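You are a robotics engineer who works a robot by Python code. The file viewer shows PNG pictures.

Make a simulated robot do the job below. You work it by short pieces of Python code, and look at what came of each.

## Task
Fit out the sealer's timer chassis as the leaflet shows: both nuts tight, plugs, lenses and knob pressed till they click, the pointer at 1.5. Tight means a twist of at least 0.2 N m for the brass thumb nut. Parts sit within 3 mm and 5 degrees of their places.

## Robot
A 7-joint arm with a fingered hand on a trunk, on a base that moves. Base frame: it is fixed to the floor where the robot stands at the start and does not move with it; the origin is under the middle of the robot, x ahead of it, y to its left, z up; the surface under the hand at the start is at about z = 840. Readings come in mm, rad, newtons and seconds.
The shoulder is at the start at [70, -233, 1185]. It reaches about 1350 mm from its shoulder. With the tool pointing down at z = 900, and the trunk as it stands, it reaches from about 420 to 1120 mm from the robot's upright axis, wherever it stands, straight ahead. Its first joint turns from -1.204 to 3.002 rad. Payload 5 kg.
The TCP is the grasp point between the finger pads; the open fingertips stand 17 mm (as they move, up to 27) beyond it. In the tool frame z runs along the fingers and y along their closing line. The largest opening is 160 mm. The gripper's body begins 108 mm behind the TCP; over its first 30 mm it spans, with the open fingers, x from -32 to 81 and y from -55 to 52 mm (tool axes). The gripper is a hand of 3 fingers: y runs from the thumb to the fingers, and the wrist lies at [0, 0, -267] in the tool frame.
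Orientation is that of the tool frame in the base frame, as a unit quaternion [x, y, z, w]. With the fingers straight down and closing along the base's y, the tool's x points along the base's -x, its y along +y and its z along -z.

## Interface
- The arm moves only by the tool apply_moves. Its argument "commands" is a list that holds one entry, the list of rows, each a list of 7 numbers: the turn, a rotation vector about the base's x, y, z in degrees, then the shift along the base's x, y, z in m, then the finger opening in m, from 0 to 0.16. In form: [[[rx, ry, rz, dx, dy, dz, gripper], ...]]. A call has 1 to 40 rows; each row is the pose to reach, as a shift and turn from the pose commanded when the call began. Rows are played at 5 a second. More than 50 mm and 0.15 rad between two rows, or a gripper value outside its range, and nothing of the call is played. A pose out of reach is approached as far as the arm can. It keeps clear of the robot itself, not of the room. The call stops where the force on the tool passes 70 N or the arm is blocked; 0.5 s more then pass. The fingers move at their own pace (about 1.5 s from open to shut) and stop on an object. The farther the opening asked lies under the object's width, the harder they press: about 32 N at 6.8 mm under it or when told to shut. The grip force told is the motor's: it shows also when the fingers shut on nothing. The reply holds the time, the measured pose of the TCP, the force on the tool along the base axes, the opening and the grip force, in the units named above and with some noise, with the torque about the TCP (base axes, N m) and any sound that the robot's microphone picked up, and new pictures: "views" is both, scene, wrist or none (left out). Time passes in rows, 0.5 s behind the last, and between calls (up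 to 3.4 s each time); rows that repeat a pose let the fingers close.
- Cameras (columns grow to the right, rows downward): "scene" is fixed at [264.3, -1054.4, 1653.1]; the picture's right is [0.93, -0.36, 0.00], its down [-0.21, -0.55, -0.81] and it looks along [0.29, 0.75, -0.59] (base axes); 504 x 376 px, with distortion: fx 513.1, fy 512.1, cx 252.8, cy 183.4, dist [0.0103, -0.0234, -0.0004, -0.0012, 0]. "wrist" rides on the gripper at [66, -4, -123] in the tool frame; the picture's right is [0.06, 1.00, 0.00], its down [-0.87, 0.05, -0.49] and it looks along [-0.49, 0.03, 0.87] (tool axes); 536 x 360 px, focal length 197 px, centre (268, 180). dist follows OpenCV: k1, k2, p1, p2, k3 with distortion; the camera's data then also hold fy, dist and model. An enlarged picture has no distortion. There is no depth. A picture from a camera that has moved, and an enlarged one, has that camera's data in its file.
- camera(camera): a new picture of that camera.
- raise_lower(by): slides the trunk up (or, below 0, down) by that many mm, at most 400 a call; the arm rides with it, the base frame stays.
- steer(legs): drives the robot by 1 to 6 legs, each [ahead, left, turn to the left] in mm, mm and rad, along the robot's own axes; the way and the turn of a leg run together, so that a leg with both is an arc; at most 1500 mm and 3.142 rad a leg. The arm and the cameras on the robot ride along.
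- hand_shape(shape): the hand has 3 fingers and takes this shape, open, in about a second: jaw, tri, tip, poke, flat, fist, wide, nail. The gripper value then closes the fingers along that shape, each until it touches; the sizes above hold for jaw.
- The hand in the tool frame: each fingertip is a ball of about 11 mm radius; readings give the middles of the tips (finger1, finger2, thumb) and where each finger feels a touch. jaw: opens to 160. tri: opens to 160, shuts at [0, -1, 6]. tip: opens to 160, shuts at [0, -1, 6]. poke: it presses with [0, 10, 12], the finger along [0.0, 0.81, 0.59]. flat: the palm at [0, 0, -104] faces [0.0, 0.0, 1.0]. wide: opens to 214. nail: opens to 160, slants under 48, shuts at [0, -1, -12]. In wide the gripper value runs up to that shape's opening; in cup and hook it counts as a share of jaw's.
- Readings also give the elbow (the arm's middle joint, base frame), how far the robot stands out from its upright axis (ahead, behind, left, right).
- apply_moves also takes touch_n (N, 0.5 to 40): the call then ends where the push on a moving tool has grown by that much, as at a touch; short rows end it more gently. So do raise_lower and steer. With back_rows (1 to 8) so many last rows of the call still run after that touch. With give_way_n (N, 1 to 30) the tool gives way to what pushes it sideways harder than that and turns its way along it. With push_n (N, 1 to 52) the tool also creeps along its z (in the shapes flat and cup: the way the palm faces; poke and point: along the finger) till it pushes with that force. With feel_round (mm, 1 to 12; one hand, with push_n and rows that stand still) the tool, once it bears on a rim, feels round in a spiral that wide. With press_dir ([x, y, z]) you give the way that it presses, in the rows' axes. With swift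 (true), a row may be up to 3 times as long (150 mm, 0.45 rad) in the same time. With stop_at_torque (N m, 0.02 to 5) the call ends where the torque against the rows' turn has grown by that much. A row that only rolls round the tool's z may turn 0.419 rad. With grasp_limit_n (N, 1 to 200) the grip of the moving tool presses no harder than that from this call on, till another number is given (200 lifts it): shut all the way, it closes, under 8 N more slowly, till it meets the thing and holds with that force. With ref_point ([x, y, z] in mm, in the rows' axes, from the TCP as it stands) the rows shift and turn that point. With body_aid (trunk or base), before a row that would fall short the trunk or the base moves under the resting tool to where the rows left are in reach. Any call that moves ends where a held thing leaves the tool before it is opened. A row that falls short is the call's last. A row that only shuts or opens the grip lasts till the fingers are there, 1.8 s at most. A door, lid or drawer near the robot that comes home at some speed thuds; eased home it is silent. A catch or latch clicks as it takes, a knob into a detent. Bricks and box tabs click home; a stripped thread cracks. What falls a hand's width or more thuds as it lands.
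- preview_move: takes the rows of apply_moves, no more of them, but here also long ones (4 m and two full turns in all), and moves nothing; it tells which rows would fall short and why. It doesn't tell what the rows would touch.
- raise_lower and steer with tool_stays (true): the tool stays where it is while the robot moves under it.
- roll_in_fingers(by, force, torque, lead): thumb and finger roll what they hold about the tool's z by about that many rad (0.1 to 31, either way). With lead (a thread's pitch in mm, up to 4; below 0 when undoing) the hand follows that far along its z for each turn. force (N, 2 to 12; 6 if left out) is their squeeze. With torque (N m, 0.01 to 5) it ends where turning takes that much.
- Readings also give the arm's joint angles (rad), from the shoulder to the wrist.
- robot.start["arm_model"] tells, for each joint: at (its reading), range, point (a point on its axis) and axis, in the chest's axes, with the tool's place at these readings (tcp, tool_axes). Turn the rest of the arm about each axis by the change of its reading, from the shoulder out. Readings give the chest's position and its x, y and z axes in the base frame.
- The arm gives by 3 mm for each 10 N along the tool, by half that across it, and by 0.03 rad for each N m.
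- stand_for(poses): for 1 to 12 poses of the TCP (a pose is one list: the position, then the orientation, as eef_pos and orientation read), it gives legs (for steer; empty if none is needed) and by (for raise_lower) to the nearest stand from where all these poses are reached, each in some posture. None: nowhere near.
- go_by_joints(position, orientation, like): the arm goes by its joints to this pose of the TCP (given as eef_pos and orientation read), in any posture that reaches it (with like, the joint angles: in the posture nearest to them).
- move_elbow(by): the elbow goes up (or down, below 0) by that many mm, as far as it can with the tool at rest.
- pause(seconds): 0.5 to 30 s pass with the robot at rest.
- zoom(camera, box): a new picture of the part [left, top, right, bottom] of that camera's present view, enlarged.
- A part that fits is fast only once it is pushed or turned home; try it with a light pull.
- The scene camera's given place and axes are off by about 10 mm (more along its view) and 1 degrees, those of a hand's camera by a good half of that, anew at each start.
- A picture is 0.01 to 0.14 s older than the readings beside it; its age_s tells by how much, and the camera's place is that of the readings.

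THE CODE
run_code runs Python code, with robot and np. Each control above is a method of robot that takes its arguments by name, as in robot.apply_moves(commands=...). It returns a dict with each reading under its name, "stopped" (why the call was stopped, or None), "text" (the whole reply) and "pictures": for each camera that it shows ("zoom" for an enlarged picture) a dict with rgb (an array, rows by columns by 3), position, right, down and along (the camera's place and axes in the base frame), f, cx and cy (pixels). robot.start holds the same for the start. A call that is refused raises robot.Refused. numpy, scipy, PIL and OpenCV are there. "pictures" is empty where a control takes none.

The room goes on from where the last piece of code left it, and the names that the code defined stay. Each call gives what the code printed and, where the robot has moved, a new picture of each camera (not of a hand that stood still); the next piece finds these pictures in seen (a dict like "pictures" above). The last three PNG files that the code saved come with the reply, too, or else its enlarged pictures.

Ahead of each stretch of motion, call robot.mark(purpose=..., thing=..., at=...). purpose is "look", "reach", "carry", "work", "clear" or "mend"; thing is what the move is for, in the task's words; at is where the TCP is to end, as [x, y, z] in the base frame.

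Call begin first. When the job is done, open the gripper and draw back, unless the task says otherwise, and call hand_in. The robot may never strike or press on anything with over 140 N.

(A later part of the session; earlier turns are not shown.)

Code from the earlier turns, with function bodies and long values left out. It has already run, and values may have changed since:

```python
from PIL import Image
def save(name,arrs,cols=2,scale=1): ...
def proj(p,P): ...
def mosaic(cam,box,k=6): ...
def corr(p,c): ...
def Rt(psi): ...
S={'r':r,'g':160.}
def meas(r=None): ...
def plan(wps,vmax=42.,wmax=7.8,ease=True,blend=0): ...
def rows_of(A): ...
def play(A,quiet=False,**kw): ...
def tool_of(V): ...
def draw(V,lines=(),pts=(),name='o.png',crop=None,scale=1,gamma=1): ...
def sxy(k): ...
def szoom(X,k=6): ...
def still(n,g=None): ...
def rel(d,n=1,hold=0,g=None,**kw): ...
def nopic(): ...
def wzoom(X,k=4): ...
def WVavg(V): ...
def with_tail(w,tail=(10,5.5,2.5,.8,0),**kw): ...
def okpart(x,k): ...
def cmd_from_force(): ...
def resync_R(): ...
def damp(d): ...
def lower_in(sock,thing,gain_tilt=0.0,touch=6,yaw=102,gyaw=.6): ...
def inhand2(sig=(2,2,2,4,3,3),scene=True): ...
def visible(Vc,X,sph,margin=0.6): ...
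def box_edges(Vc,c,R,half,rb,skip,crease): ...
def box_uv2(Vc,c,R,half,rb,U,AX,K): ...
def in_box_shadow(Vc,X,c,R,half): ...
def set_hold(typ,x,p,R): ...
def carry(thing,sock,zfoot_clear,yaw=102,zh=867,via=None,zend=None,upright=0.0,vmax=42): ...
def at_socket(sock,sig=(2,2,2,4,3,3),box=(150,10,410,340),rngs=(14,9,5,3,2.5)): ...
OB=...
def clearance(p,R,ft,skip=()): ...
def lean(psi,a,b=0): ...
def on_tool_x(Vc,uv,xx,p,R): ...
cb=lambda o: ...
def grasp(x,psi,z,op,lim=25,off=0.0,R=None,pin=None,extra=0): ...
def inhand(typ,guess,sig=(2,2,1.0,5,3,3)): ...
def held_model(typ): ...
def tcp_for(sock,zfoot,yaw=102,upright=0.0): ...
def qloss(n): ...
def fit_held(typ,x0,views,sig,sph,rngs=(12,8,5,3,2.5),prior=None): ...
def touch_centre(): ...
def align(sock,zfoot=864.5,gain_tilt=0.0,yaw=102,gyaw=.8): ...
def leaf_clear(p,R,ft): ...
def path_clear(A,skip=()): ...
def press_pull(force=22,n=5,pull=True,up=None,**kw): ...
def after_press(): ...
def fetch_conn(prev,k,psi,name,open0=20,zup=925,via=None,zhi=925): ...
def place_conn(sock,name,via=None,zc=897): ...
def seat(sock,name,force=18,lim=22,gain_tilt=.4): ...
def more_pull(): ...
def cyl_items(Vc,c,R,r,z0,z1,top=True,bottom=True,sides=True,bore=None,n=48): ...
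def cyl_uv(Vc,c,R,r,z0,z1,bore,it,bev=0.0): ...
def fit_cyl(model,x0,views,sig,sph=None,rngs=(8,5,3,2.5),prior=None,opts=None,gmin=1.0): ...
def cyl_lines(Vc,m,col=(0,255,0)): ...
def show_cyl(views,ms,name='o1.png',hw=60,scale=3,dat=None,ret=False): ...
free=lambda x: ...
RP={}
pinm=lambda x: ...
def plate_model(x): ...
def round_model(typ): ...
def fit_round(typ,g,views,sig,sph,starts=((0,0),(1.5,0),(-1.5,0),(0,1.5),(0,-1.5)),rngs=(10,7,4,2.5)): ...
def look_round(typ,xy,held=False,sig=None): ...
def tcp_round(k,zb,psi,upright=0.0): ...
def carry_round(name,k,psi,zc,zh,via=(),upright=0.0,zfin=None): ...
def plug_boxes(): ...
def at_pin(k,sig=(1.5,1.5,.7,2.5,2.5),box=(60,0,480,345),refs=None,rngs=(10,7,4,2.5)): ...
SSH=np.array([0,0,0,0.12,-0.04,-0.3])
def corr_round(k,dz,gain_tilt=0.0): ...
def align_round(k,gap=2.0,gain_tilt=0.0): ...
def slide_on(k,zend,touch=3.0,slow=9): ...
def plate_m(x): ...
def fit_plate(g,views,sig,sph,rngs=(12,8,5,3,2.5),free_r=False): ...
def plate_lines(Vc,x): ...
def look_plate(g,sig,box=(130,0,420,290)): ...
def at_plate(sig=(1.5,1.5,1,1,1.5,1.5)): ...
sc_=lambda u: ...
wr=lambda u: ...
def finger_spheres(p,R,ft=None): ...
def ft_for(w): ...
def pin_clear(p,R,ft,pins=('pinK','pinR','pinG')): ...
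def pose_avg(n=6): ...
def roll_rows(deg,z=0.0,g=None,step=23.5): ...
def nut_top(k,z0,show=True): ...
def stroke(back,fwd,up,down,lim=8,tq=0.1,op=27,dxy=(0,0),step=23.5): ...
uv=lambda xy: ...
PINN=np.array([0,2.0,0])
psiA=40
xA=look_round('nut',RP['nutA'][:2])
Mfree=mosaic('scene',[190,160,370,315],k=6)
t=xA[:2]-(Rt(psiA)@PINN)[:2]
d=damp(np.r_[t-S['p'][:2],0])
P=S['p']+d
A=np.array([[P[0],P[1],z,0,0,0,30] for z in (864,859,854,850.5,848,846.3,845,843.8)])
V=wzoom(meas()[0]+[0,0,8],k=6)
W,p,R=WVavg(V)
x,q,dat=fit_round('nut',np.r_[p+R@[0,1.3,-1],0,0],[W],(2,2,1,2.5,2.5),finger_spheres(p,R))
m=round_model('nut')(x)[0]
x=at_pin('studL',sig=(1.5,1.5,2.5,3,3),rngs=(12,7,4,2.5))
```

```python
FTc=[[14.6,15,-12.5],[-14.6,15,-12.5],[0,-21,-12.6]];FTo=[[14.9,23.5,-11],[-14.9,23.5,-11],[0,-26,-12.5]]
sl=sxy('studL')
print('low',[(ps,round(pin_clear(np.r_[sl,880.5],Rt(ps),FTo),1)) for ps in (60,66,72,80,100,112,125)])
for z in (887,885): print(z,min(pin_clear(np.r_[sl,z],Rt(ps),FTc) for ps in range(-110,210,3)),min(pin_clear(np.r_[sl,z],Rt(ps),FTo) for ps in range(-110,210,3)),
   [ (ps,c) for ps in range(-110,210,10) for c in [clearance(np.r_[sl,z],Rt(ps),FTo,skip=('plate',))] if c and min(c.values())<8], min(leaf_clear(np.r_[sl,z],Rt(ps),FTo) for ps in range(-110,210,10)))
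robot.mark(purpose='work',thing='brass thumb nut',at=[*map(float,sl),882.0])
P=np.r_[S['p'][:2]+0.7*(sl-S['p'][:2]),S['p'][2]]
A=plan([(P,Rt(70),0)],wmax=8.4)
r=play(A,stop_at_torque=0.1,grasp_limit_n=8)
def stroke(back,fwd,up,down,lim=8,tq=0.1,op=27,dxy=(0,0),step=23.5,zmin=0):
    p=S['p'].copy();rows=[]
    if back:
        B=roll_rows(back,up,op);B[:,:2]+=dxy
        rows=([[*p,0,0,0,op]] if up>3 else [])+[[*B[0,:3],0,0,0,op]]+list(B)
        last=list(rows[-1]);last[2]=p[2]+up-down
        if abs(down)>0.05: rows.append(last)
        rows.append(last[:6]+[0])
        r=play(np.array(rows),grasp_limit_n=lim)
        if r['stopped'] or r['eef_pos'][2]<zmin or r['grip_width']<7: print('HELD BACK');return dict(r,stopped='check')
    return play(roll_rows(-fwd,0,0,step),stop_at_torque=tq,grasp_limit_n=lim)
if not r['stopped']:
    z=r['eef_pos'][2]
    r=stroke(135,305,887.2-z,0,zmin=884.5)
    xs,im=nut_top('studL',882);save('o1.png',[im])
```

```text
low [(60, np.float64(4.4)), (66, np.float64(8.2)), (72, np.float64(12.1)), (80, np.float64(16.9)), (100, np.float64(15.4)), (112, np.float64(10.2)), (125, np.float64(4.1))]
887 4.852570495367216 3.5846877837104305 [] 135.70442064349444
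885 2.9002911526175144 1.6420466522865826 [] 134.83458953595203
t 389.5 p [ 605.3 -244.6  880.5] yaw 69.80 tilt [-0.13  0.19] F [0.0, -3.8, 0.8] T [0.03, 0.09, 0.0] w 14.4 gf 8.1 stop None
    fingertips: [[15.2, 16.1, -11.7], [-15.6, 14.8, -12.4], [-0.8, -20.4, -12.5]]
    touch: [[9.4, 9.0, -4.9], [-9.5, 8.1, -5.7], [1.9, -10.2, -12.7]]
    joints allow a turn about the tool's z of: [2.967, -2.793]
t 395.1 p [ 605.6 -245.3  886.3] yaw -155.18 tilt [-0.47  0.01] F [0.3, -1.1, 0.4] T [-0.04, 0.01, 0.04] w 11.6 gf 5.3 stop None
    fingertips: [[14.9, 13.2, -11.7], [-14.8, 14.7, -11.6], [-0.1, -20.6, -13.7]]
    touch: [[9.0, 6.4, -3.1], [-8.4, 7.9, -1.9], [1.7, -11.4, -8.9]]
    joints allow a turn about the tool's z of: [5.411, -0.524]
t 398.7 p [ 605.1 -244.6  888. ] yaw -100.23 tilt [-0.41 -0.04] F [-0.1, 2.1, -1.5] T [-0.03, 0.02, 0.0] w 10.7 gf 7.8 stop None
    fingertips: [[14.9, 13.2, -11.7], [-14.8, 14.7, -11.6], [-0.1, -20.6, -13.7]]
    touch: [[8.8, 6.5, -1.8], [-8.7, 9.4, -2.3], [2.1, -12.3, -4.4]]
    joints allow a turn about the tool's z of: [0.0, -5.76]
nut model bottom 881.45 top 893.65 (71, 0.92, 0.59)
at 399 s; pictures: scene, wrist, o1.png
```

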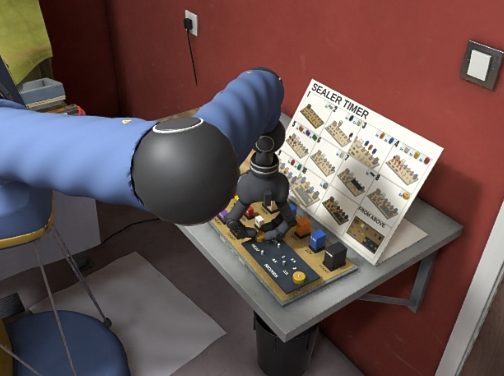

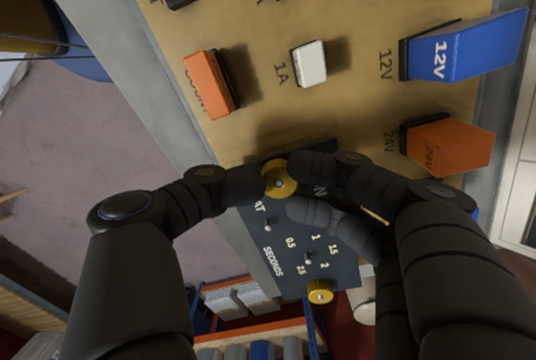

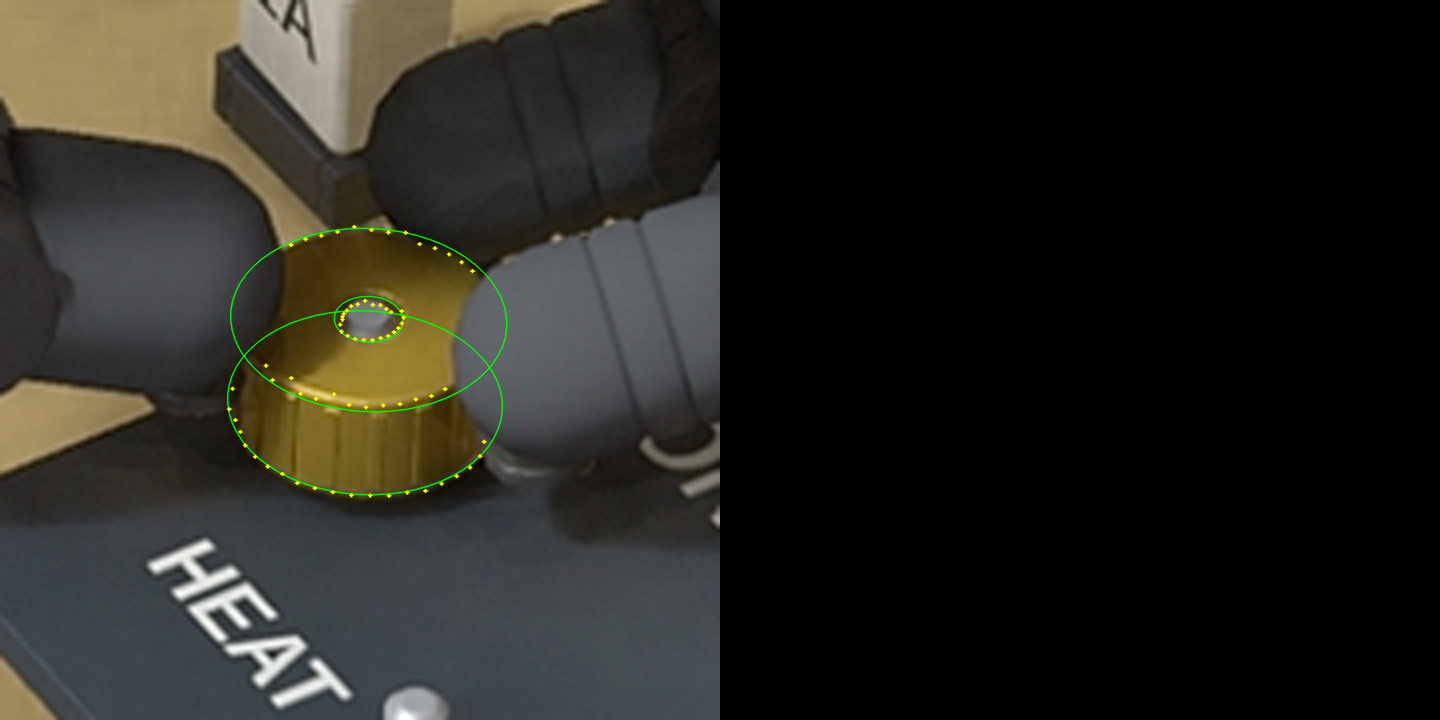

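```python
ims=[]
for up,down,z0 in ((0,1.0,880.7),(1.2,1.8,879.9)):
    r=stroke(305,305,up,down,zmin=884.3)
    xs,im=nut_top('studL',z0);ims.append(im)
    if r['stopped']: break
save('o1.png',ims)
```

```text
t 405.1 p [ 605.9 -245.6  887. ] yaw -155.04 tilt [-0.25  0.06] F [2.7, -0.8, 2.4] T [-0.02, 0.01, 0.0] w 11.6 gf 8.2 stop None
    fingertips: [[14.1, 13.5, -12.0], [-14.6, 15.4, -10.6], [-0.1, -20.6, -13.7]]
    touch: [[8.5, 6.1, -3.6], [-8.5, 8.4, -2.0], [-1.3, -13.1, -7.1]]
    joints allow a turn about the tool's z of: [5.411, -0.524]
t 408.6 p [ 605.5 -243.1  887.6] yaw -100.14 tilt [-0.32  0.03] F [1.5, 2.3, -0.4] T [0.04, 0.01, 0.04] w 10.7 gf 7.9 stop None
    fingertips: [[14.9, 12.2, -10.5], [-14.6, 15.4, -10.6], [-0.4, -21.2, -12.5]]
    touch: [[9.6, 6.4, -3.0], [-9.0, 8.5, -1.8], [-1.0, -13.3, -5.8]]
    joints allow a turn about the tool's z of: [0.0, -5.76]
nut model bottom 880.69 top 892.89 (75, 0.7, 0.77)
t 413.7 p [ 604.6 -245.7  887.4] yaw -155.29 tilt [-0.38  0.15] F [0.2, 0.0, 0.5] T [-0.04, 0.0, 0.04] w 12.2 gf 5.9 stop None
    fingertips: [[15.3, 14.4, -11.0], [-14.7, 14.5, -12.6], [-0.4, -21.2, -12.5]]
    touch: [[8.5, 8.7, -0.8], [-9.3, 7.7, -2.6], [-2.4, -11.9, -5.6]]
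    joints allow a turn about the tool's z of: [5.411, -0.524]
t 417.4 p [ 604.4 -245.4  886.5] yaw -100.46 tilt [-0.09 -0.07] F [-1.3, -3.2, 4.4] T [0.05, 0.06, 0.03] w 11.5 gf 8.1 stop None
    fingertips: [[14.9, 14.0, -11.2], [-14.7, 14.5, -12.6], [0.4, -20.4, -14.8]]
    touch: [[8.1, 7.0, -2.0], [-9.2, 7.2, -3.5], [-1.7, -12.3, -4.1]]
    joints allow a turn about the tool's z of: [0.0, -5.76]
nut model bottom 879.99 top 892.19 (68, 0.85, 0.66)
at 417 s; pictures: scene, wrist, o1.png
```

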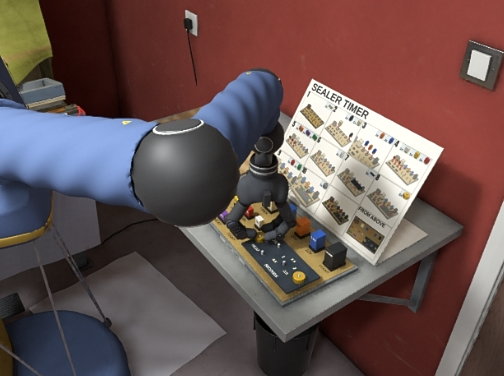

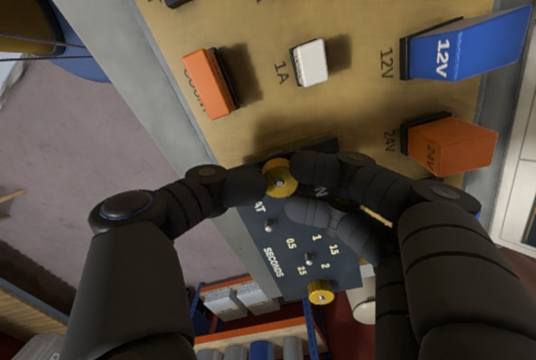

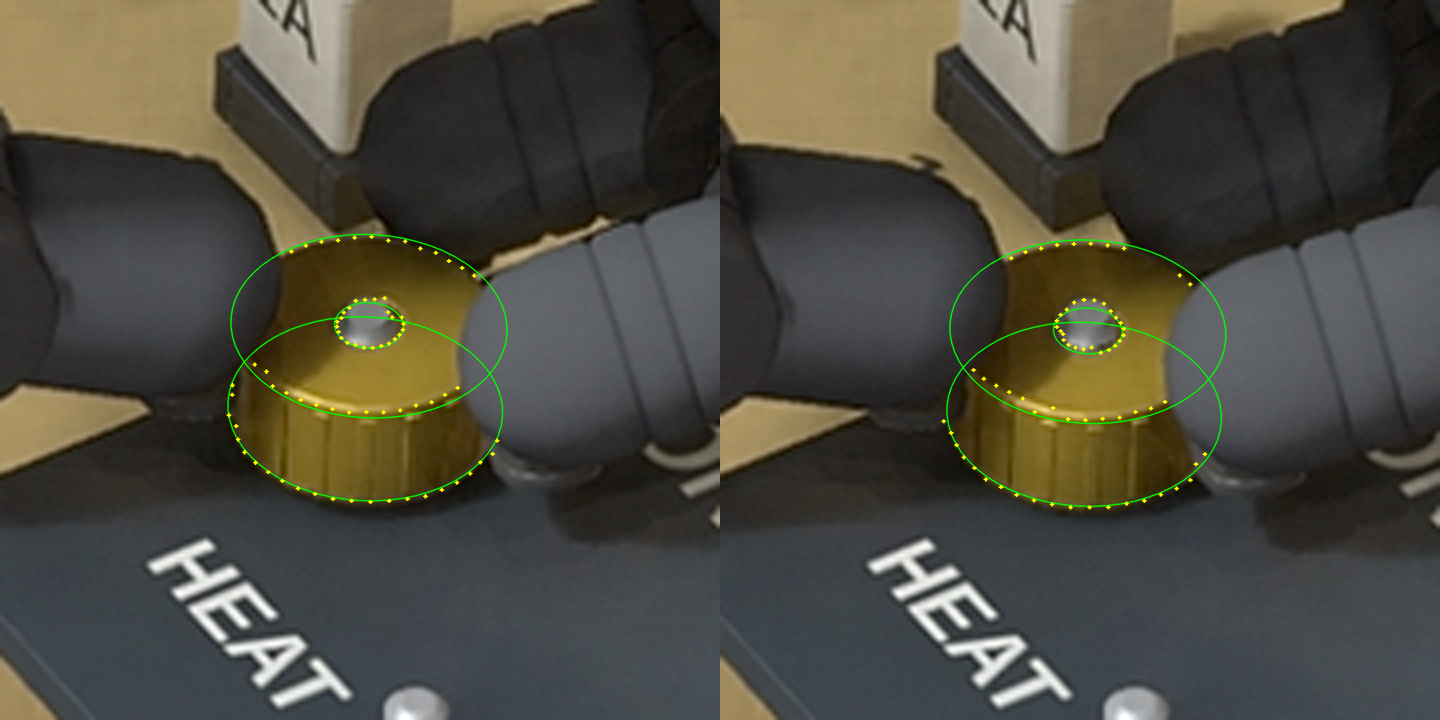

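```python
ims=[]
for up,down,z0 in ((2.0,2.0,879.2),(2.0,2.0,878.5)):
    r=stroke(305,305,up,down,zmin=884.0)
    xs,im=nut_top('studL',z0);ims.append(im)
    if r['stopped']: break
save('o1.png',ims)
```

```text
t 422.7 p [ 605.  -245.5  885.3] yaw -155.29 tilt [-0.25  0.06] F [0.0, -2.1, 0.2] T [0.0, -0.03, -0.01] w 9.7 gf 7.9 stop None
    fingertips: [[15.4, 12.8, -11.5], [-15.6, 15.0, -10.5], [0.1, -20.5, -14.0]]
    touch: [[8.5, 5.7, -1.0], [-8.7, 7.6, -1.4], [2.0, -13.0, -5.3]]
    joints allow a turn about the tool's z of: [5.411, -0.524]
t 426.2 p [ 604.8 -244.3  884.9] yaw -100.30 tilt [-0.48  0.04] F [-0.1, 2.4, -0.7] T [-0.02, 0.02, -0.02] w 9.9 gf 8.3 stop None
    fingertips: [[15.4, 12.8, -11.5], [-15.6, 15.0, -10.5], [0.1, -20.5, -14.0]]
    touch: [[8.3, 5.8, -1.2], [-8.8, 7.6, -2.0], [2.3, -12.1, -4.0]]
    joints allow a turn about the tool's z of: [0.0, -5.76]
nut model bottom 879.12 top 891.32 (73, 0.99, 0.6)
t 431.3 p [ 605.7 -245.5  885.7] yaw -155.04 tilt [-0.25  0.06] F [2.7, -0.6, 0.8] T [-0.01, 0.0, 0.0] w 11.0 gf 5.7 stop None
    fingertips: [[14.6, 11.1, -10.4], [-15.3, 16.5, -11.7], [-0.1, -23.4, -12.6]]
    touch: [[10.3, 4.5, -0.7], -, -]
    joints allow a turn about the tool's z of: [5.411, -0.524]
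t 435.4 p [ 604.2 -241.7  886.8] yaw -99.98 tilt [-0.41 -0.05] F [-0.4, 4.3, -0.4] T [-0.01, -0.01, 0.1] w 7.0 gf 7.9 stop stopped in row 14: the torque grew by the amount asked; the commanded pose is now the measured one
    fingertips: [[14.8, 6.0, -13.4], [-15.3, 18.4, -9.6], [-0.4, -18.6, -13.1]]
    touch: [[8.7, -1.2, -4.2], [-8.5, 10.9, -1.1], [-4.9, -12.8, -1.4]]
    joints allow a turn about the tool's z of: [0.0, -5.76]
    stopped in row 14: the torque grew by the amount asked; the commanded pose is now the measured one
nut model bottom 878.44 top 890.64 (81, 1.09, 0.54)
at 435 s; pictures: scene, wrist, o1.png
```

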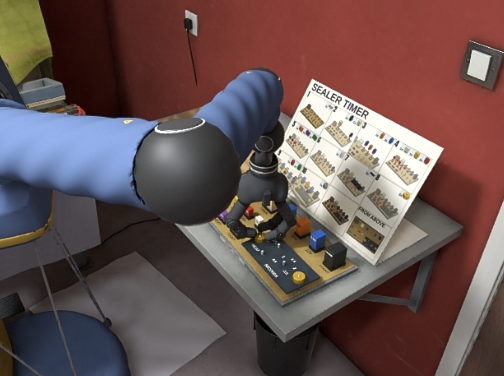

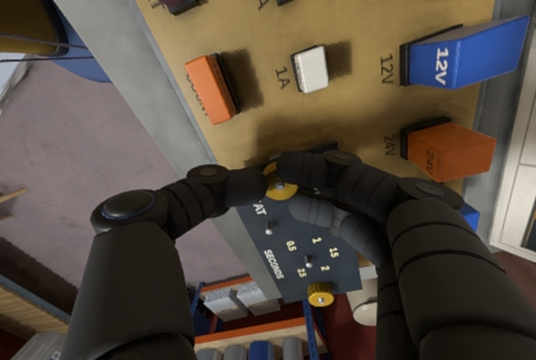

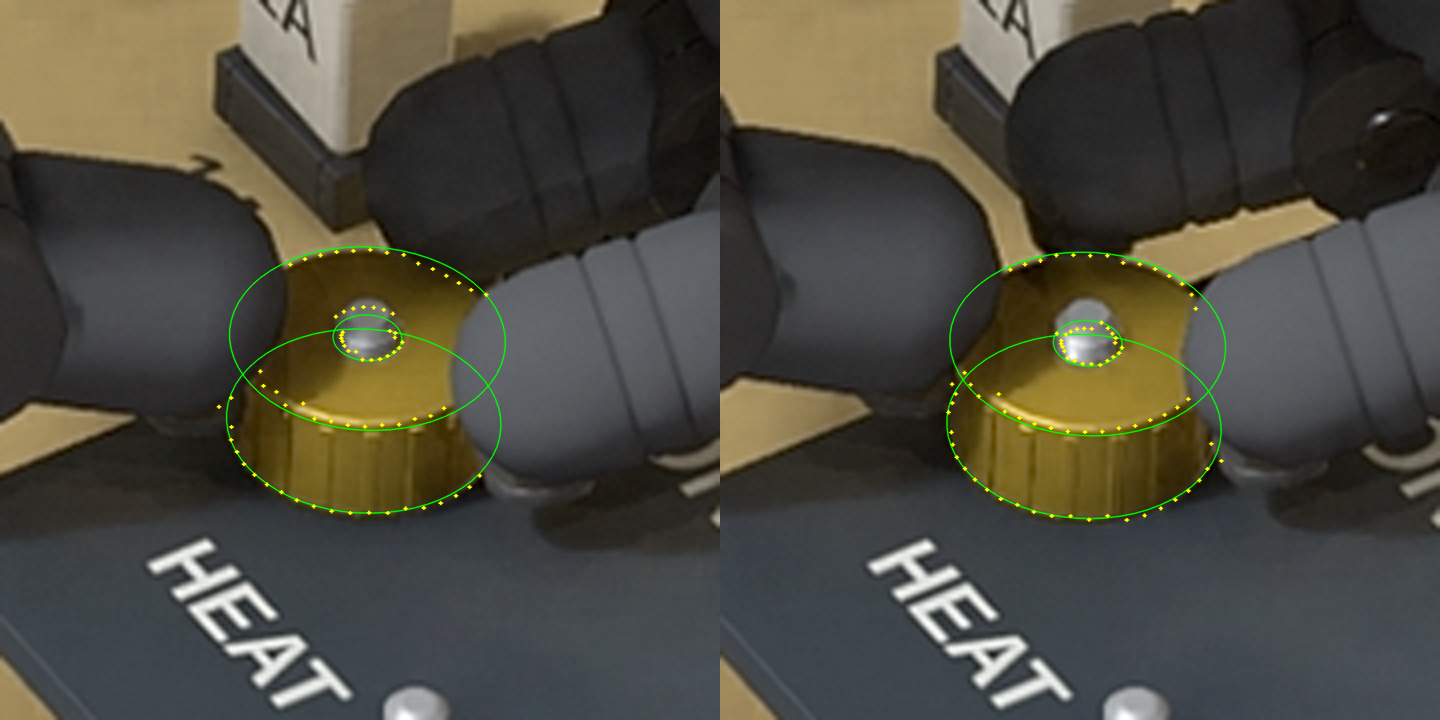

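```python
print([(ps,round(pin_clear(np.r_[sl,881],Rt(ps),FTo),1),round(pin_clear(np.r_[sl,881],Rt(ps),FTc),1)) for ps in (-100,-90,-80,-70,-60,-50,-45,-40)])
pc=tool_of(robot.camera(camera='wrist')['pictures']['wrist'])[0];S['p']=(meas()[0]+pc)/2;print(S['p'])
S['R']=Rt(-100)
p=S['p'].copy();t=np.r_[sl+[0.2,0.2],881.5]
B=roll_rows(50,0,27,step=8.3)
for i in range(len(B)):
    f=(i+1)/len(B);B[i,:2]=p[:2]+(t[:2]-p[:2])*min(1,2*f);B[i,2]=p[2]+(t[2]-p[2])*f
A=np.array([[*p,0,0,0,27]]+list(B)+[[*B[-1,:6],0]]*2)
r=play(A,grasp_limit_n=20)
if not r['stopped'] and r['grip_width']>8:
    A=np.array([[*S['p'],0,0,-np.radians(a),0] for a in np.arange(2.5,46,2.5)])
    r=play(A,stop_at_torque=0.30,grasp_limit_n=20)
xs,im=nut_top('studL',878.4);save('o1.png',[im])
```

```text
[(-100, np.float64(4.8), np.float64(7.6)), (-90, np.float64(9.5), np.float64(11.3)), (-80, np.float64(13.8), np.float64(14.8)), (-70, np.float64(18.1), np.float64(17.7)), (-60, np.float64(19.3), np.float64(19.6)), (-50, np.float64(13.4), np.float64(13.8)), (-45, np.float64(10.4), np.float64(10.9)), (-40, np.float64(7.1), np.float64(7.8))]
[ 604.38 -240.96  886.15]
t 440.1 p [ 604.7 -247.   881.9] yaw -50.05 tilt [0.26 0.01] F [2.7, 0.7, 1.5] T [0.05, -0.02, -0.01] w 11.6 gf 19.7 stop None
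    mean force: [2.37, 0.87, 1.06]
    fingertips: [[15.1, 15.8, -11.0], [-15.5, 13.0, -12.8], [-0.4, -20.2, -14.1]]
    touch: [[9.8, 9.2, -2.5], [-9.0, 6.7, -4.0], [0.8, -12.4, -8.3]]
    joints allow a turn about the tool's z of: [0.873, -4.887]
t 445.7 p [ 605.8 -244.3  882.5] yaw -82.62 tilt [-0.25  0.07] F [-0.1, 2.8, 1.4] T [-0.05, 0.03, 0.17] w 8.8 gf 19.8 stop stopped in row 14: the torque grew by the amount asked; the commanded pose is now the measured one
    fingertips: [[14.7, 13.1, -11.2], [-15.9, 13.9, -11.2], [0.0, -20.3, -13.9]]
    touch: [[9.2, 6.6, -2.7], [-8.9, 6.7, -1.1], [1.1, -12.1, -4.5]]
    joints allow a turn about the tool's z of: [0.349, -5.585]
    stopped in row 14: the torque grew by the amount asked; the commanded pose is now the measured one
nut model bottom 878.25 top 890.45 (64, 1.01, 0.56)
at 446 s; pictures: scene, wrist, o1.png
```

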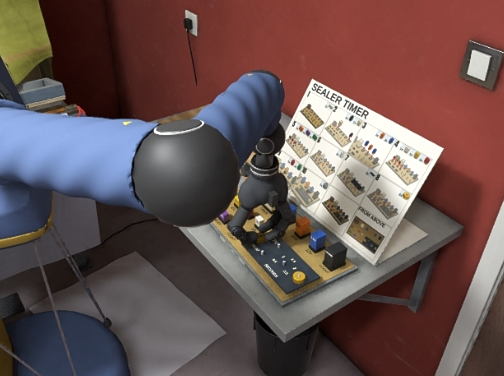

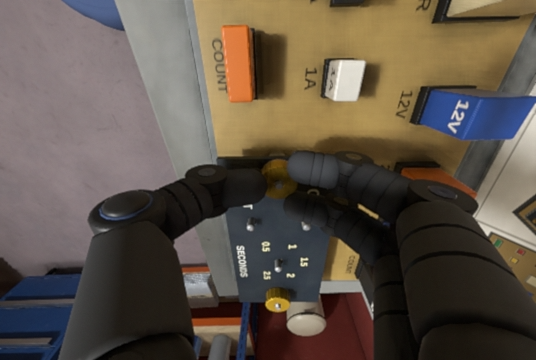

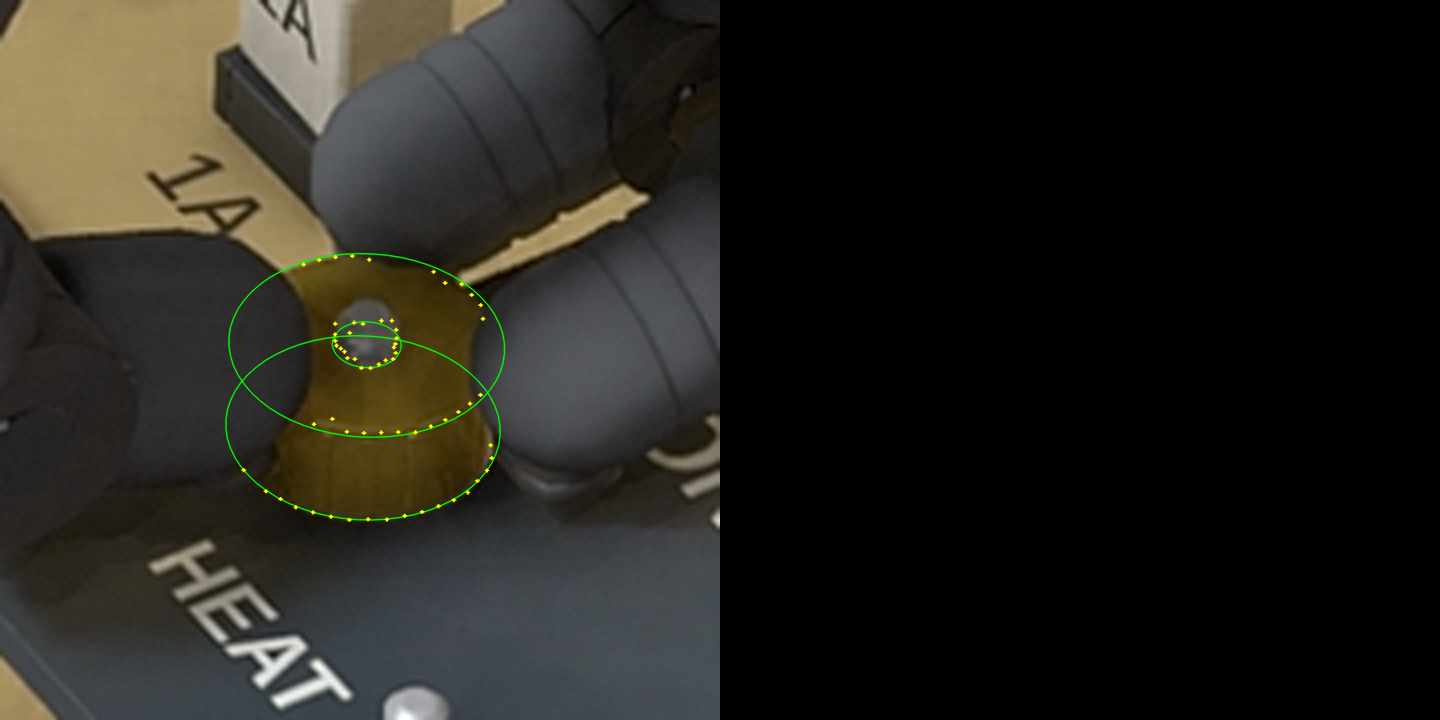

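```python
S['R']=meas()[1]
A=np.array([[*S['p'],0,0,-np.radians(a),0] for a in (2.5,4.5,6,6)])
r=play(A,grasp_limit_n=20)
p=meas()[0];F=np.array(r['contact_force']);d=(p[:2]-sl)/1000;print('about stud',r['torque'][2]+d[0]*F[1]-d[1]*F[0])
nopic()
```

```text
t 446.6 p [ 605.5 -244.   882.9] yaw -88.54 tilt [-0.49 -0.01] F [4.1, 1.2, 0.6] T [-0.06, 0.05, 0.28] w 8.7 gf 20.0 stop None
    fingertips: [[14.7, 13.1, -11.2], [-15.2, 15.0, -10.9], [0.0, -20.3, -13.9]]
    touch: [[9.4, 6.1, -2.2], [-8.9, 7.6, -1.0], [2.2, -11.2, -3.8]]
    joints allow a turn about the tool's z of: [0.349, -5.585]
about stud 0.27581297718820785
at 447 s; pictures: scene, wrist
```

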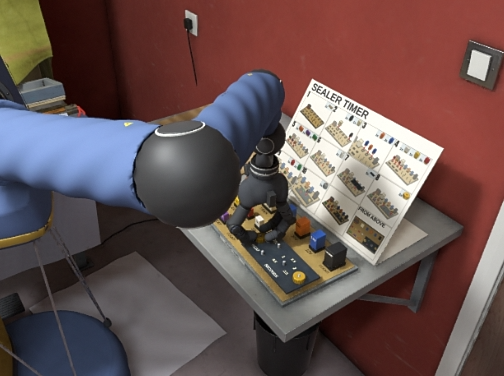

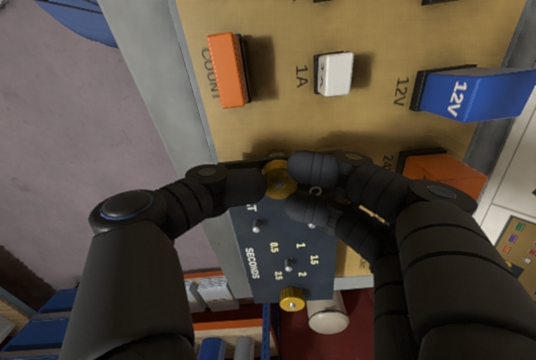

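```python
CYL={'nutL':(sxy('studL'),13.2,890.6),'studL':(sxy('studL'),3,894.2),'nutR':(sxy('studR'),13.2,890.6),'studR':(sxy('studR'),3,894.2),
     'pinR':(sxy('pinR'),3,888.4),'pinG':(sxy('pinG'),3,888.4),'pinK':(sxy('pinK'),3,888.4)}
def cyl_clear(p,R,ft,C):
    sph=finger_spheres(p,R,ft);out={}
    for k,(c,rr,top) in C.items():
        dr=np.maximum(np.linalg.norm(sph[:,:2]-c,axis=1)-rr,0);dz=np.maximum(sph[:,2]-top,0)
        out[k]=(np.hypot(dr,dz)-sph[:,3]).min()
    k=min(out,key=out.get);return round(float(out[k]),1),k
PINL=np.array([0,3.0,0])
def scan(k,C,z,w,pin):
    o=[]
    for ps in range(-110,215,10):
        R=Rt(ps);p=np.r_[sxy(k),z]-R@pin
        c=min(cyl_clear(p,R,ft_for(ww),C) for ww in w);c2=min([min(clearance(p,R,ft_for(ww),skip=('plate',)).values(),default=12) for ww in w])
        if min(c[0],c2)>4: o.append((ps,c[0],c[1],c2))
    return o
C1={k:v for k,v in CYL.items() if k!='pinR'};print('R',scan('pinR',C1,880.3,(6,20),PINL))
C2={k:v for k,v in CYL.items() if k!='pinG'};C2['pinR']=(sxy('pinR'),8,898.5);print('G',scan('pinG',C2,880.3,(6,20),PINL))
C3={k:v for k,v in CYL.items() if k!='pinK'};C3['pinR']=(sxy('pinR'),8,898.5);C3['pinG']=(sxy('pinG'),8,898.5);print('K',scan('pinK',C3,882,(15,30),np.array([0,2.,0])))
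u,v=uv(sxy('studL'));OB['nutL']=(u-13,u+13,v-13,v+13,40)
psiR=-5
xy=RP['lensR'][:2]+[0,-1.5]-(Rt(psiR)@PINL)[:2];p=S['p']
w=[([p[0],p[1],920],None,27),([xy[0],xy[1],910],psiR,24),([xy[0],xy[1],874],psiR,24)]
A=with_tail(w,blend=.7);print(len(A),path_clear(A[1:]))
pv=robot.preview_move(commands=[rows_of(A)]);print(pv['text']);print(np.round(A[:,:3]))
Image.fromarray(szoom(np.r_[RP['lensR'][:2],855])['rgb']).resize((1008,752),Image.BICUBIC).save('o1.png')
```

```text
R [(-80, 5.0, 'nutL', 12), (50, 4.3, 'pinK', 12), (60, 8.0, 'nutL', 12), (70, 10.1, 'pinG', 12), (80, 4.3, 'pinG', 12), (210, 8.3, 'pinK', 12)]
G [(-40, 7.3, 'pinR', 12), (-30, 6.6, 'nutL', 12), (170, 7.8, 'pinR', 12), (180, 6.0, 'pinK', 12)]
K [(-100, 11.6, 'nutR', 7.3), (-90, 14.5, 'nutR', 11.5), (-80, 17.9, 'nutR', 12), (-70, 14.0, 'pinG', 12), (-60, 8.2, 'pinG', 12), (80, 5.6, 'pinR', 12), (90, 11.9, 'pinR', 12), (100, 17.0, 'pinR', 12), (110, 15.8, 'nutR', 12), (120, 12.7, 'nutR', 9.1), (130, 9.1, 'nutR', 4.4)]
18 (np.float64(155.1), {})
every row is in reach
fingertips at the last pose, as now bent (base frame): [[452.0, 152.0, 885.0], [482.0, 151.0, 885.0], [464.0, 117.0, 887.0]]
[[ 605. -243.  905.]
 [ 594. -212.  919.]
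 [ 582. -178.  918.]
 [ 569. -143.  917.]
 [ 556. -109.  916.]
 [ 544.  -74.  916.]
 [ 531.  -40.  915.]
 [ 519.   -6.  914.]
 [ 506.   29.  913.]
 [ 494.   63.  912.]
 [ 481.   98.  911.]
 [ 468.  132.  906.]
 [ 466.  138.  891.]
 [ 466.  138.  884.]
 [ 466.  138.  880.]
 [ 466.  138.  876.]
 [ 466.  138.  875.]
 [ 466.  138.  874.]]
at 447 s; pictures: scene, wrist, o1.png
```

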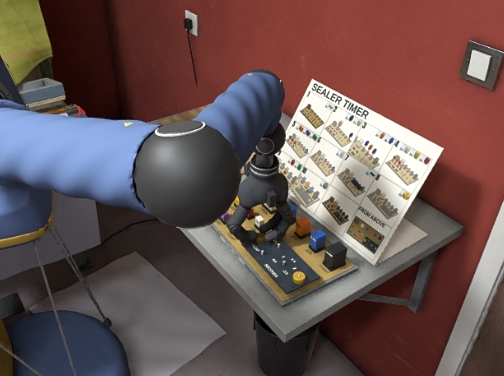

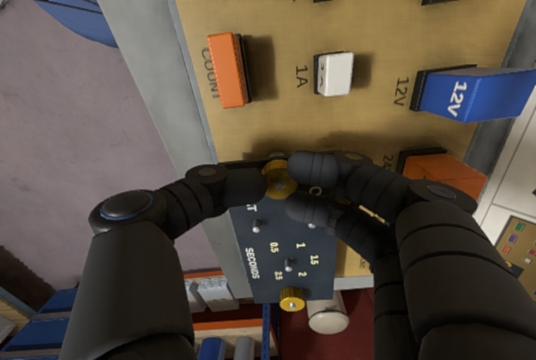

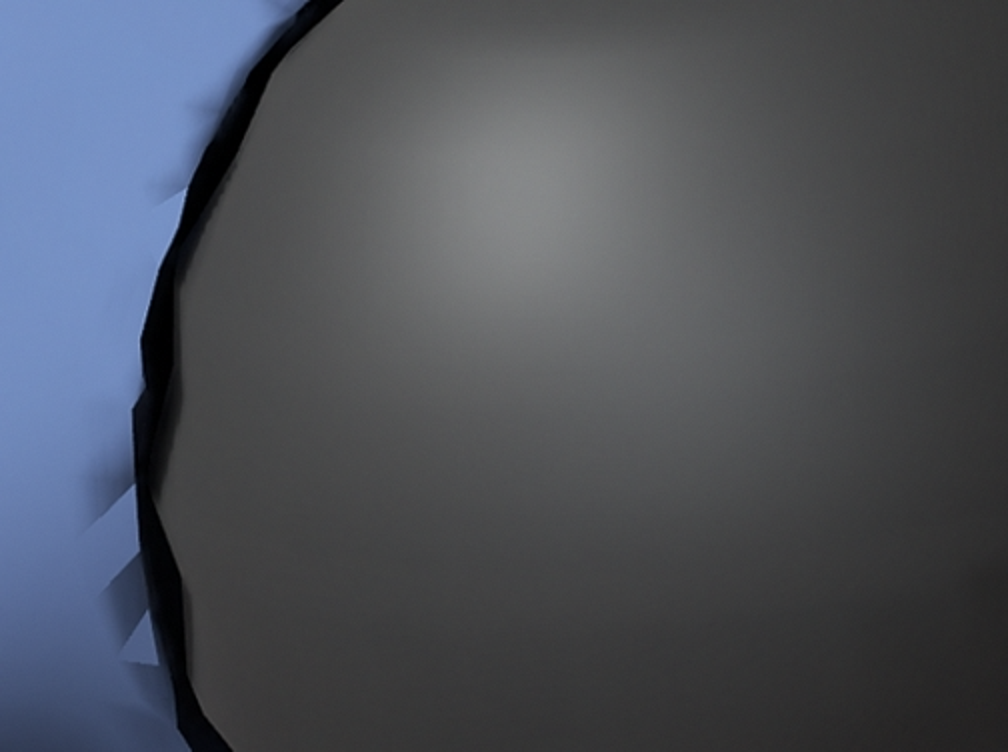

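```python
robot.mark(purpose='clear',thing='brass thumb nut',at=[float(p[0]),float(p[1]),920.0])
r=play(still(1,27),quiet=True);print(r['grip_width'],r['contact_force'],r['torque'])
robot.mark(purpose='reach',thing='red lens',at=[float(xy[0]),float(xy[1]),848.3])
r=play(with_tail(w,blend=.7))
xR=look_round('lens',RP['lensR'][:2]+[0,-1.5])
Vs=corr(szoom(np.r_[xR[:2],858]),SSH)
u=proj(Vs,np.r_[xR[:2],858]);hw=100
draw(Vs,cyl_lines(Vs,round_model('lens')(xR)[0]),name='o2.png',crop=(u[0]-hw,u[1]-hw,u[0]+hw,u[1]+hw),scale=4,gamma=.75);
```

```text
26.3 [-0.8, 0.8, 0.3] [0.01, 0.02, -0.04]
t 452.2 p [465.3 136.5 875.9] yaw -5.39 tilt [-0.22  0.24] F [-0.1, 0.1, -0.2] T [-0.04, 0.04, 0.03] w 25.0 gf 0.1 stop None
    fingertips: [[15.4, 23.4, -11.1], [-15.0, 22.9, -12.1], [0.0, -25.9, -13.6]]
    joints allow a turn about the tool's z of: [0.873, -5.061]
lens [466.72 140.21 846.23  -0.    -0.  ] (94, 0.34, 0.96) vs map [ 0.14 -0.91] tool [465.33 136.5  874.9 ] aim err [-0.99 -1.64  0.9 ] in tool [-1.01  3.71 28.68]
at 452 s; pictures: scene, wrist, o1.png, o2.png
```

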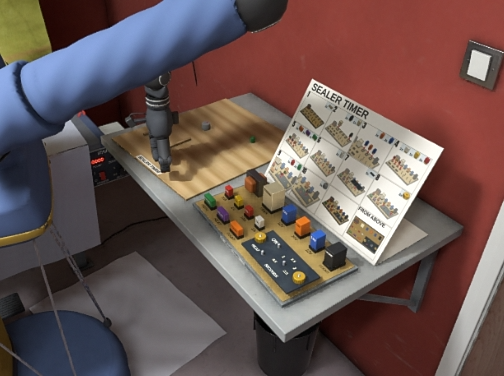

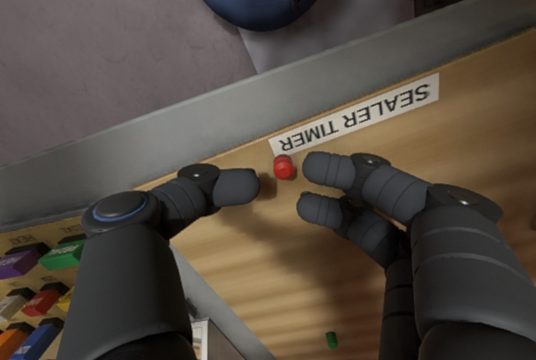

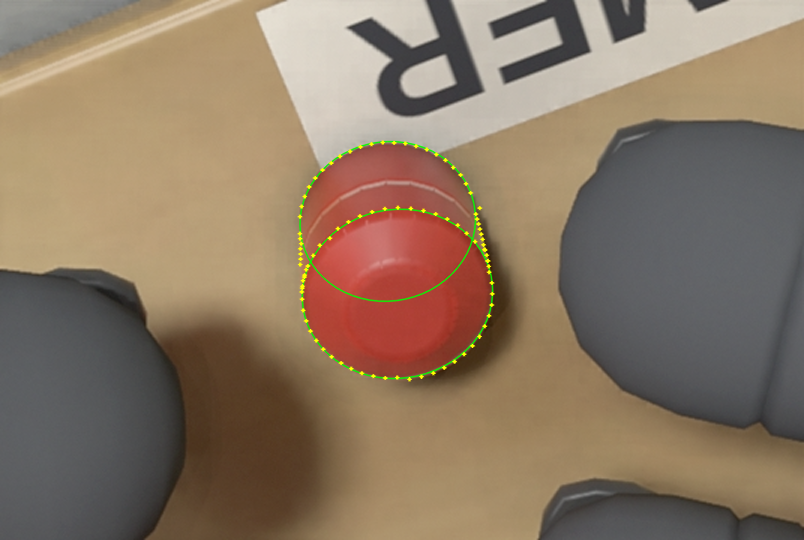

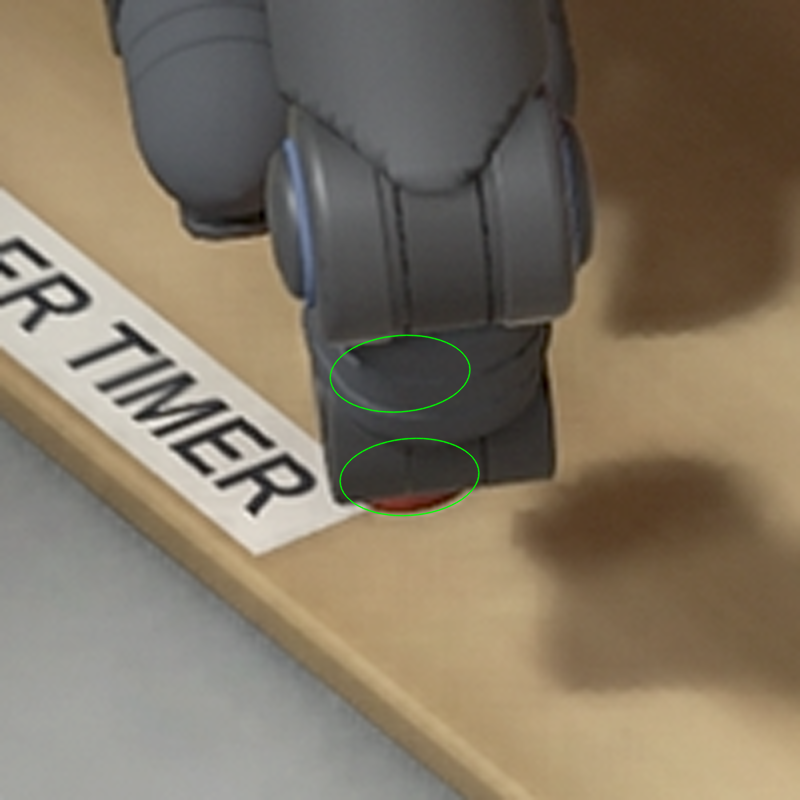

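```python
def held_look(typ,f0,sig=(2,2,1.2,3,3)):
    V=wzoom(meas()[0]+[0,0,8],k=6);W,p,R=WVavg(V)
    x,q,dat=fit_round(typ,np.r_[p+R@np.array(f0,float),0,0],[W],sig,finger_spheres(p,R))
    print(x,q,'in tool',R.T@(x[:3]-p))
    m=round_model(typ)(x)[0];draw(W,cyl_lines(W,m),pts=[(d[3],(255,255,0)) for d in dat],scale=1.5,name='o1.png',gamma=.75)
    S['hold']=(typ,R.T@(x[:3]-p),R.T@m['R']);S['p']=(S['p']+p)/2;S['W']=W;return x
xx=xR.copy();xx[0]-=0.4
r=grasp(xx,psiR,848.2,17,lim=6,pin=PINL,extra=1)
zg=r['eef_pos'][2]
robot.mark(purpose='carry',thing='red lens',at=[*map(float,sxy('pinR')),880.5])
r=rel([0,0,20],n=3,g=0,grasp_limit_n=7)
x=held_look('lens',(0,3,zg-846.2))
```

```text
t 454.8 p [464.5 137.9 847.8] yaw -5.39 tilt [-0.1   0.35] F [0.0, -0.3, -0.3] T [0.02, 0.0, 0.0] w 4.2 gf 4.0 stop None
    mean force: [-0.1, -0.35, 0.42]
    fingertips: [[15.1, 10.0, -12.7], [-15.2, 12.2, -12.5], [-0.6, -14.4, -14.4]]
    touch: [[7.0, 6.4, -13.3], [-6.9, 8.7, -11.7], [-0.8, -3.8, -14.4]]
    joints allow a turn about the tool's z of: [0.873, -5.061]
t 455.8 p [465.6 138.3 867.7] yaw -5.39 tilt [-0.1   0.35] F [0.2, 0.8, 0.4] T [0.01, 0.0, -0.02] w 3.4 gf 5.1 stop None
    fingertips: [[15.4, 10.3, -12.9], [-15.2, 12.2, -12.5], [-0.6, -14.4, -14.4]]
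    touch: [[7.4, 6.7, -11.9], [-7.6, 8.7, -11.4], [-1.5, -4.3, -13.0]]
    joints allow a turn about the tool's z of: [0.873, -5.061]
[467.   140.62 867.06  -1.8    0.32] (47, 0.48, 0.77) in tool [-1.42  3.29  0.38]
at 456 s; pictures: scene, wrist, o1.png
```

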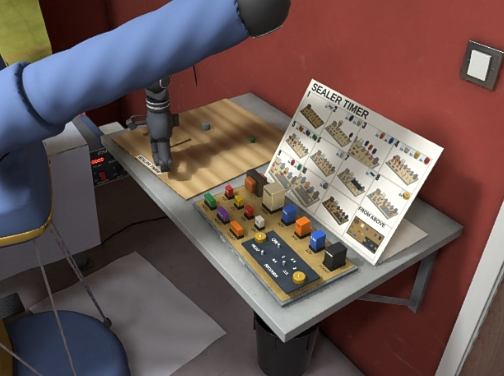

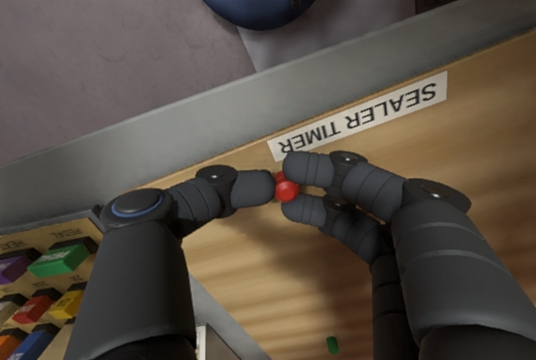

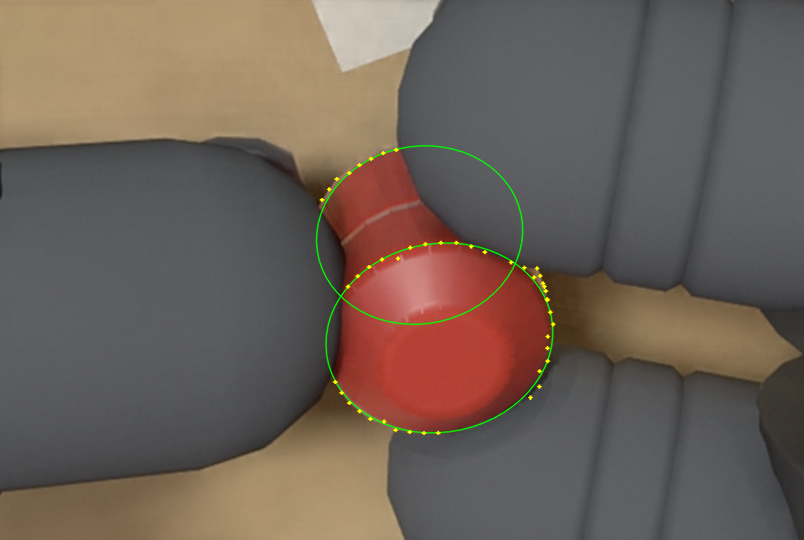

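```python
S['hold']=('lens',np.array([-1.2,3.3,0.9]),S['hold'][2])
r=carry_round('red lens','pinR',67,912,892.0,upright=0.4,zfin=878.3)
x=at_pin('pinR',sig=(1.5,1.5,1.0,2.5,2.5),rngs=(10,7,4,2.5))
```

```text
(np.float64(176.5), {'nutL': 9.0})
t 459.6 p [ 595.2 -292.6  892.3] yaw 66.58 tilt [-0.89  0.51] F [-0.2, -1.3, 0.0] T [0.01, 0.04, -0.01] w 3.4 gf 7.1 stop None
    fingertips: [[15.4, 10.3, -12.9], [-15.2, 12.2, -12.5], [-0.6, -14.4, -14.4]]
    touch: [[7.3, 5.9, -12.8], [-8.1, 8.4, -11.6], [-0.8, -3.8, -14.4]]
    joints allow a turn about the tool's z of: [3.142, -2.793]
 cam fit: rot [ 0.04 -0.    0.04] shift(base) [-0.34 -0.05  0.17] (450, 0.72, 0.7)
 pred [ 592.36 -290.34  891.3    -0.37   -1.1 ] 
 wrist [ 592.29 -290.24  891.86   -2.1    -1.2 ] (40, 0.65, 0.7) 
 both  [ 592.21 -290.46  893.16   -0.54   -0.64] (83, 0.89, 0.64) 
 off [0.73 0.58] gap 4.8 tool [ 594.92 -292.76  892.14] aim err [ 0.87  0.68 -0.71]
at 460 s; pictures: scene, wrist, o1.png
```

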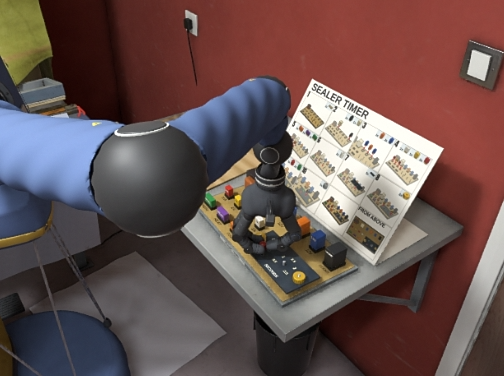

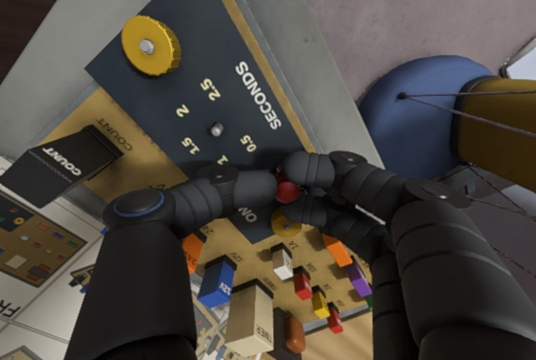

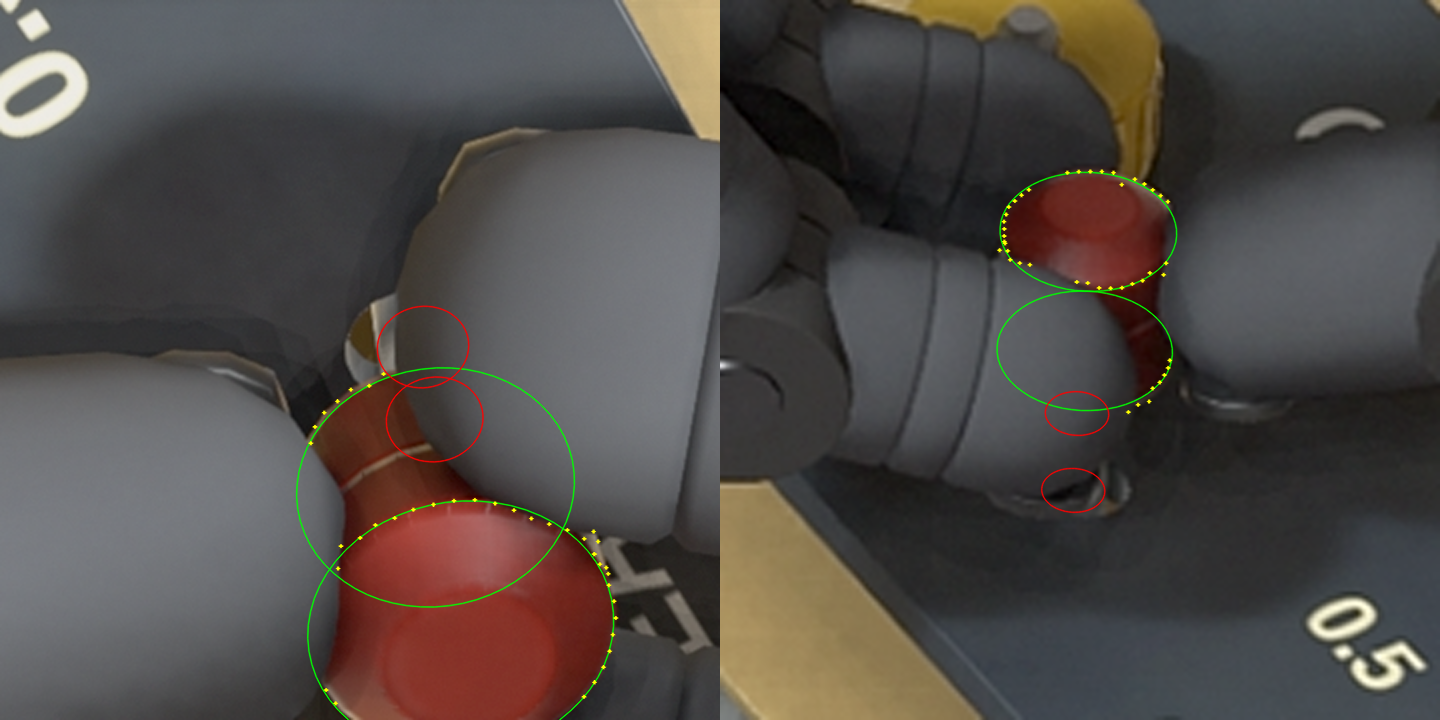

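```python
zb=slide_on('pinR',879.0,touch=2.5)
x=at_pin('pinR',sig=(1.5,1.5,1.5,2.5,2.5),rngs=(10,7,4,2.5))
```

```text
t 462.0 p [ 595.1 -293.   876.9] yaw 66.58 tilt [-0.89  0.51] F [0.7, 1.9, 0.1] T [-0.04, 0.02, -0.03] w 2.4 gf 5.9 stop stopped in row 8: the force on the tool changed by as much as was asked; the commanded pose now lies on the row's line, as far along as the tool got
    fingertips: [[14.9, 8.0, -12.1], [-15.2, 12.2, -12.5], [-0.6, -14.4, -14.4]]
    touch: [[6.3, 5.6, -12.0], [-7.9, 8.2, -12.5], [-1.0, -3.4, -13.0]]
    joints allow a turn about the tool's z of: [3.142, -2.793]
    heard: snap
    stopped in row 8: the force on the tool changed by as much as was asked; the commanded pose now lies on the row's line, as far along as the tool got
part bottom at 877.9
 cam fit: rot [-0.05  0.03  0.04] shift(base) [-0.82 -0.51  0.6 ] (378, 0.84, 0.65)
 pred [ 591.51 -291.11  878.63   -0.62   -0.5 ] 
 wrist [ 591.57 -291.19  878.57   -0.54   -0.49] (34, 0.19, 0.97) 
 both  [ 591.58 -291.28  878.71   -0.38   -0.43] (71, 0.35, 0.86) 
 off [ 0.1  -0.24] gap -9.7 tool [ 594.22 -293.41  877.61] aim err [-0.88 -0.41  0.71]
at 462 s; pictures: scene, wrist, o1.png
```

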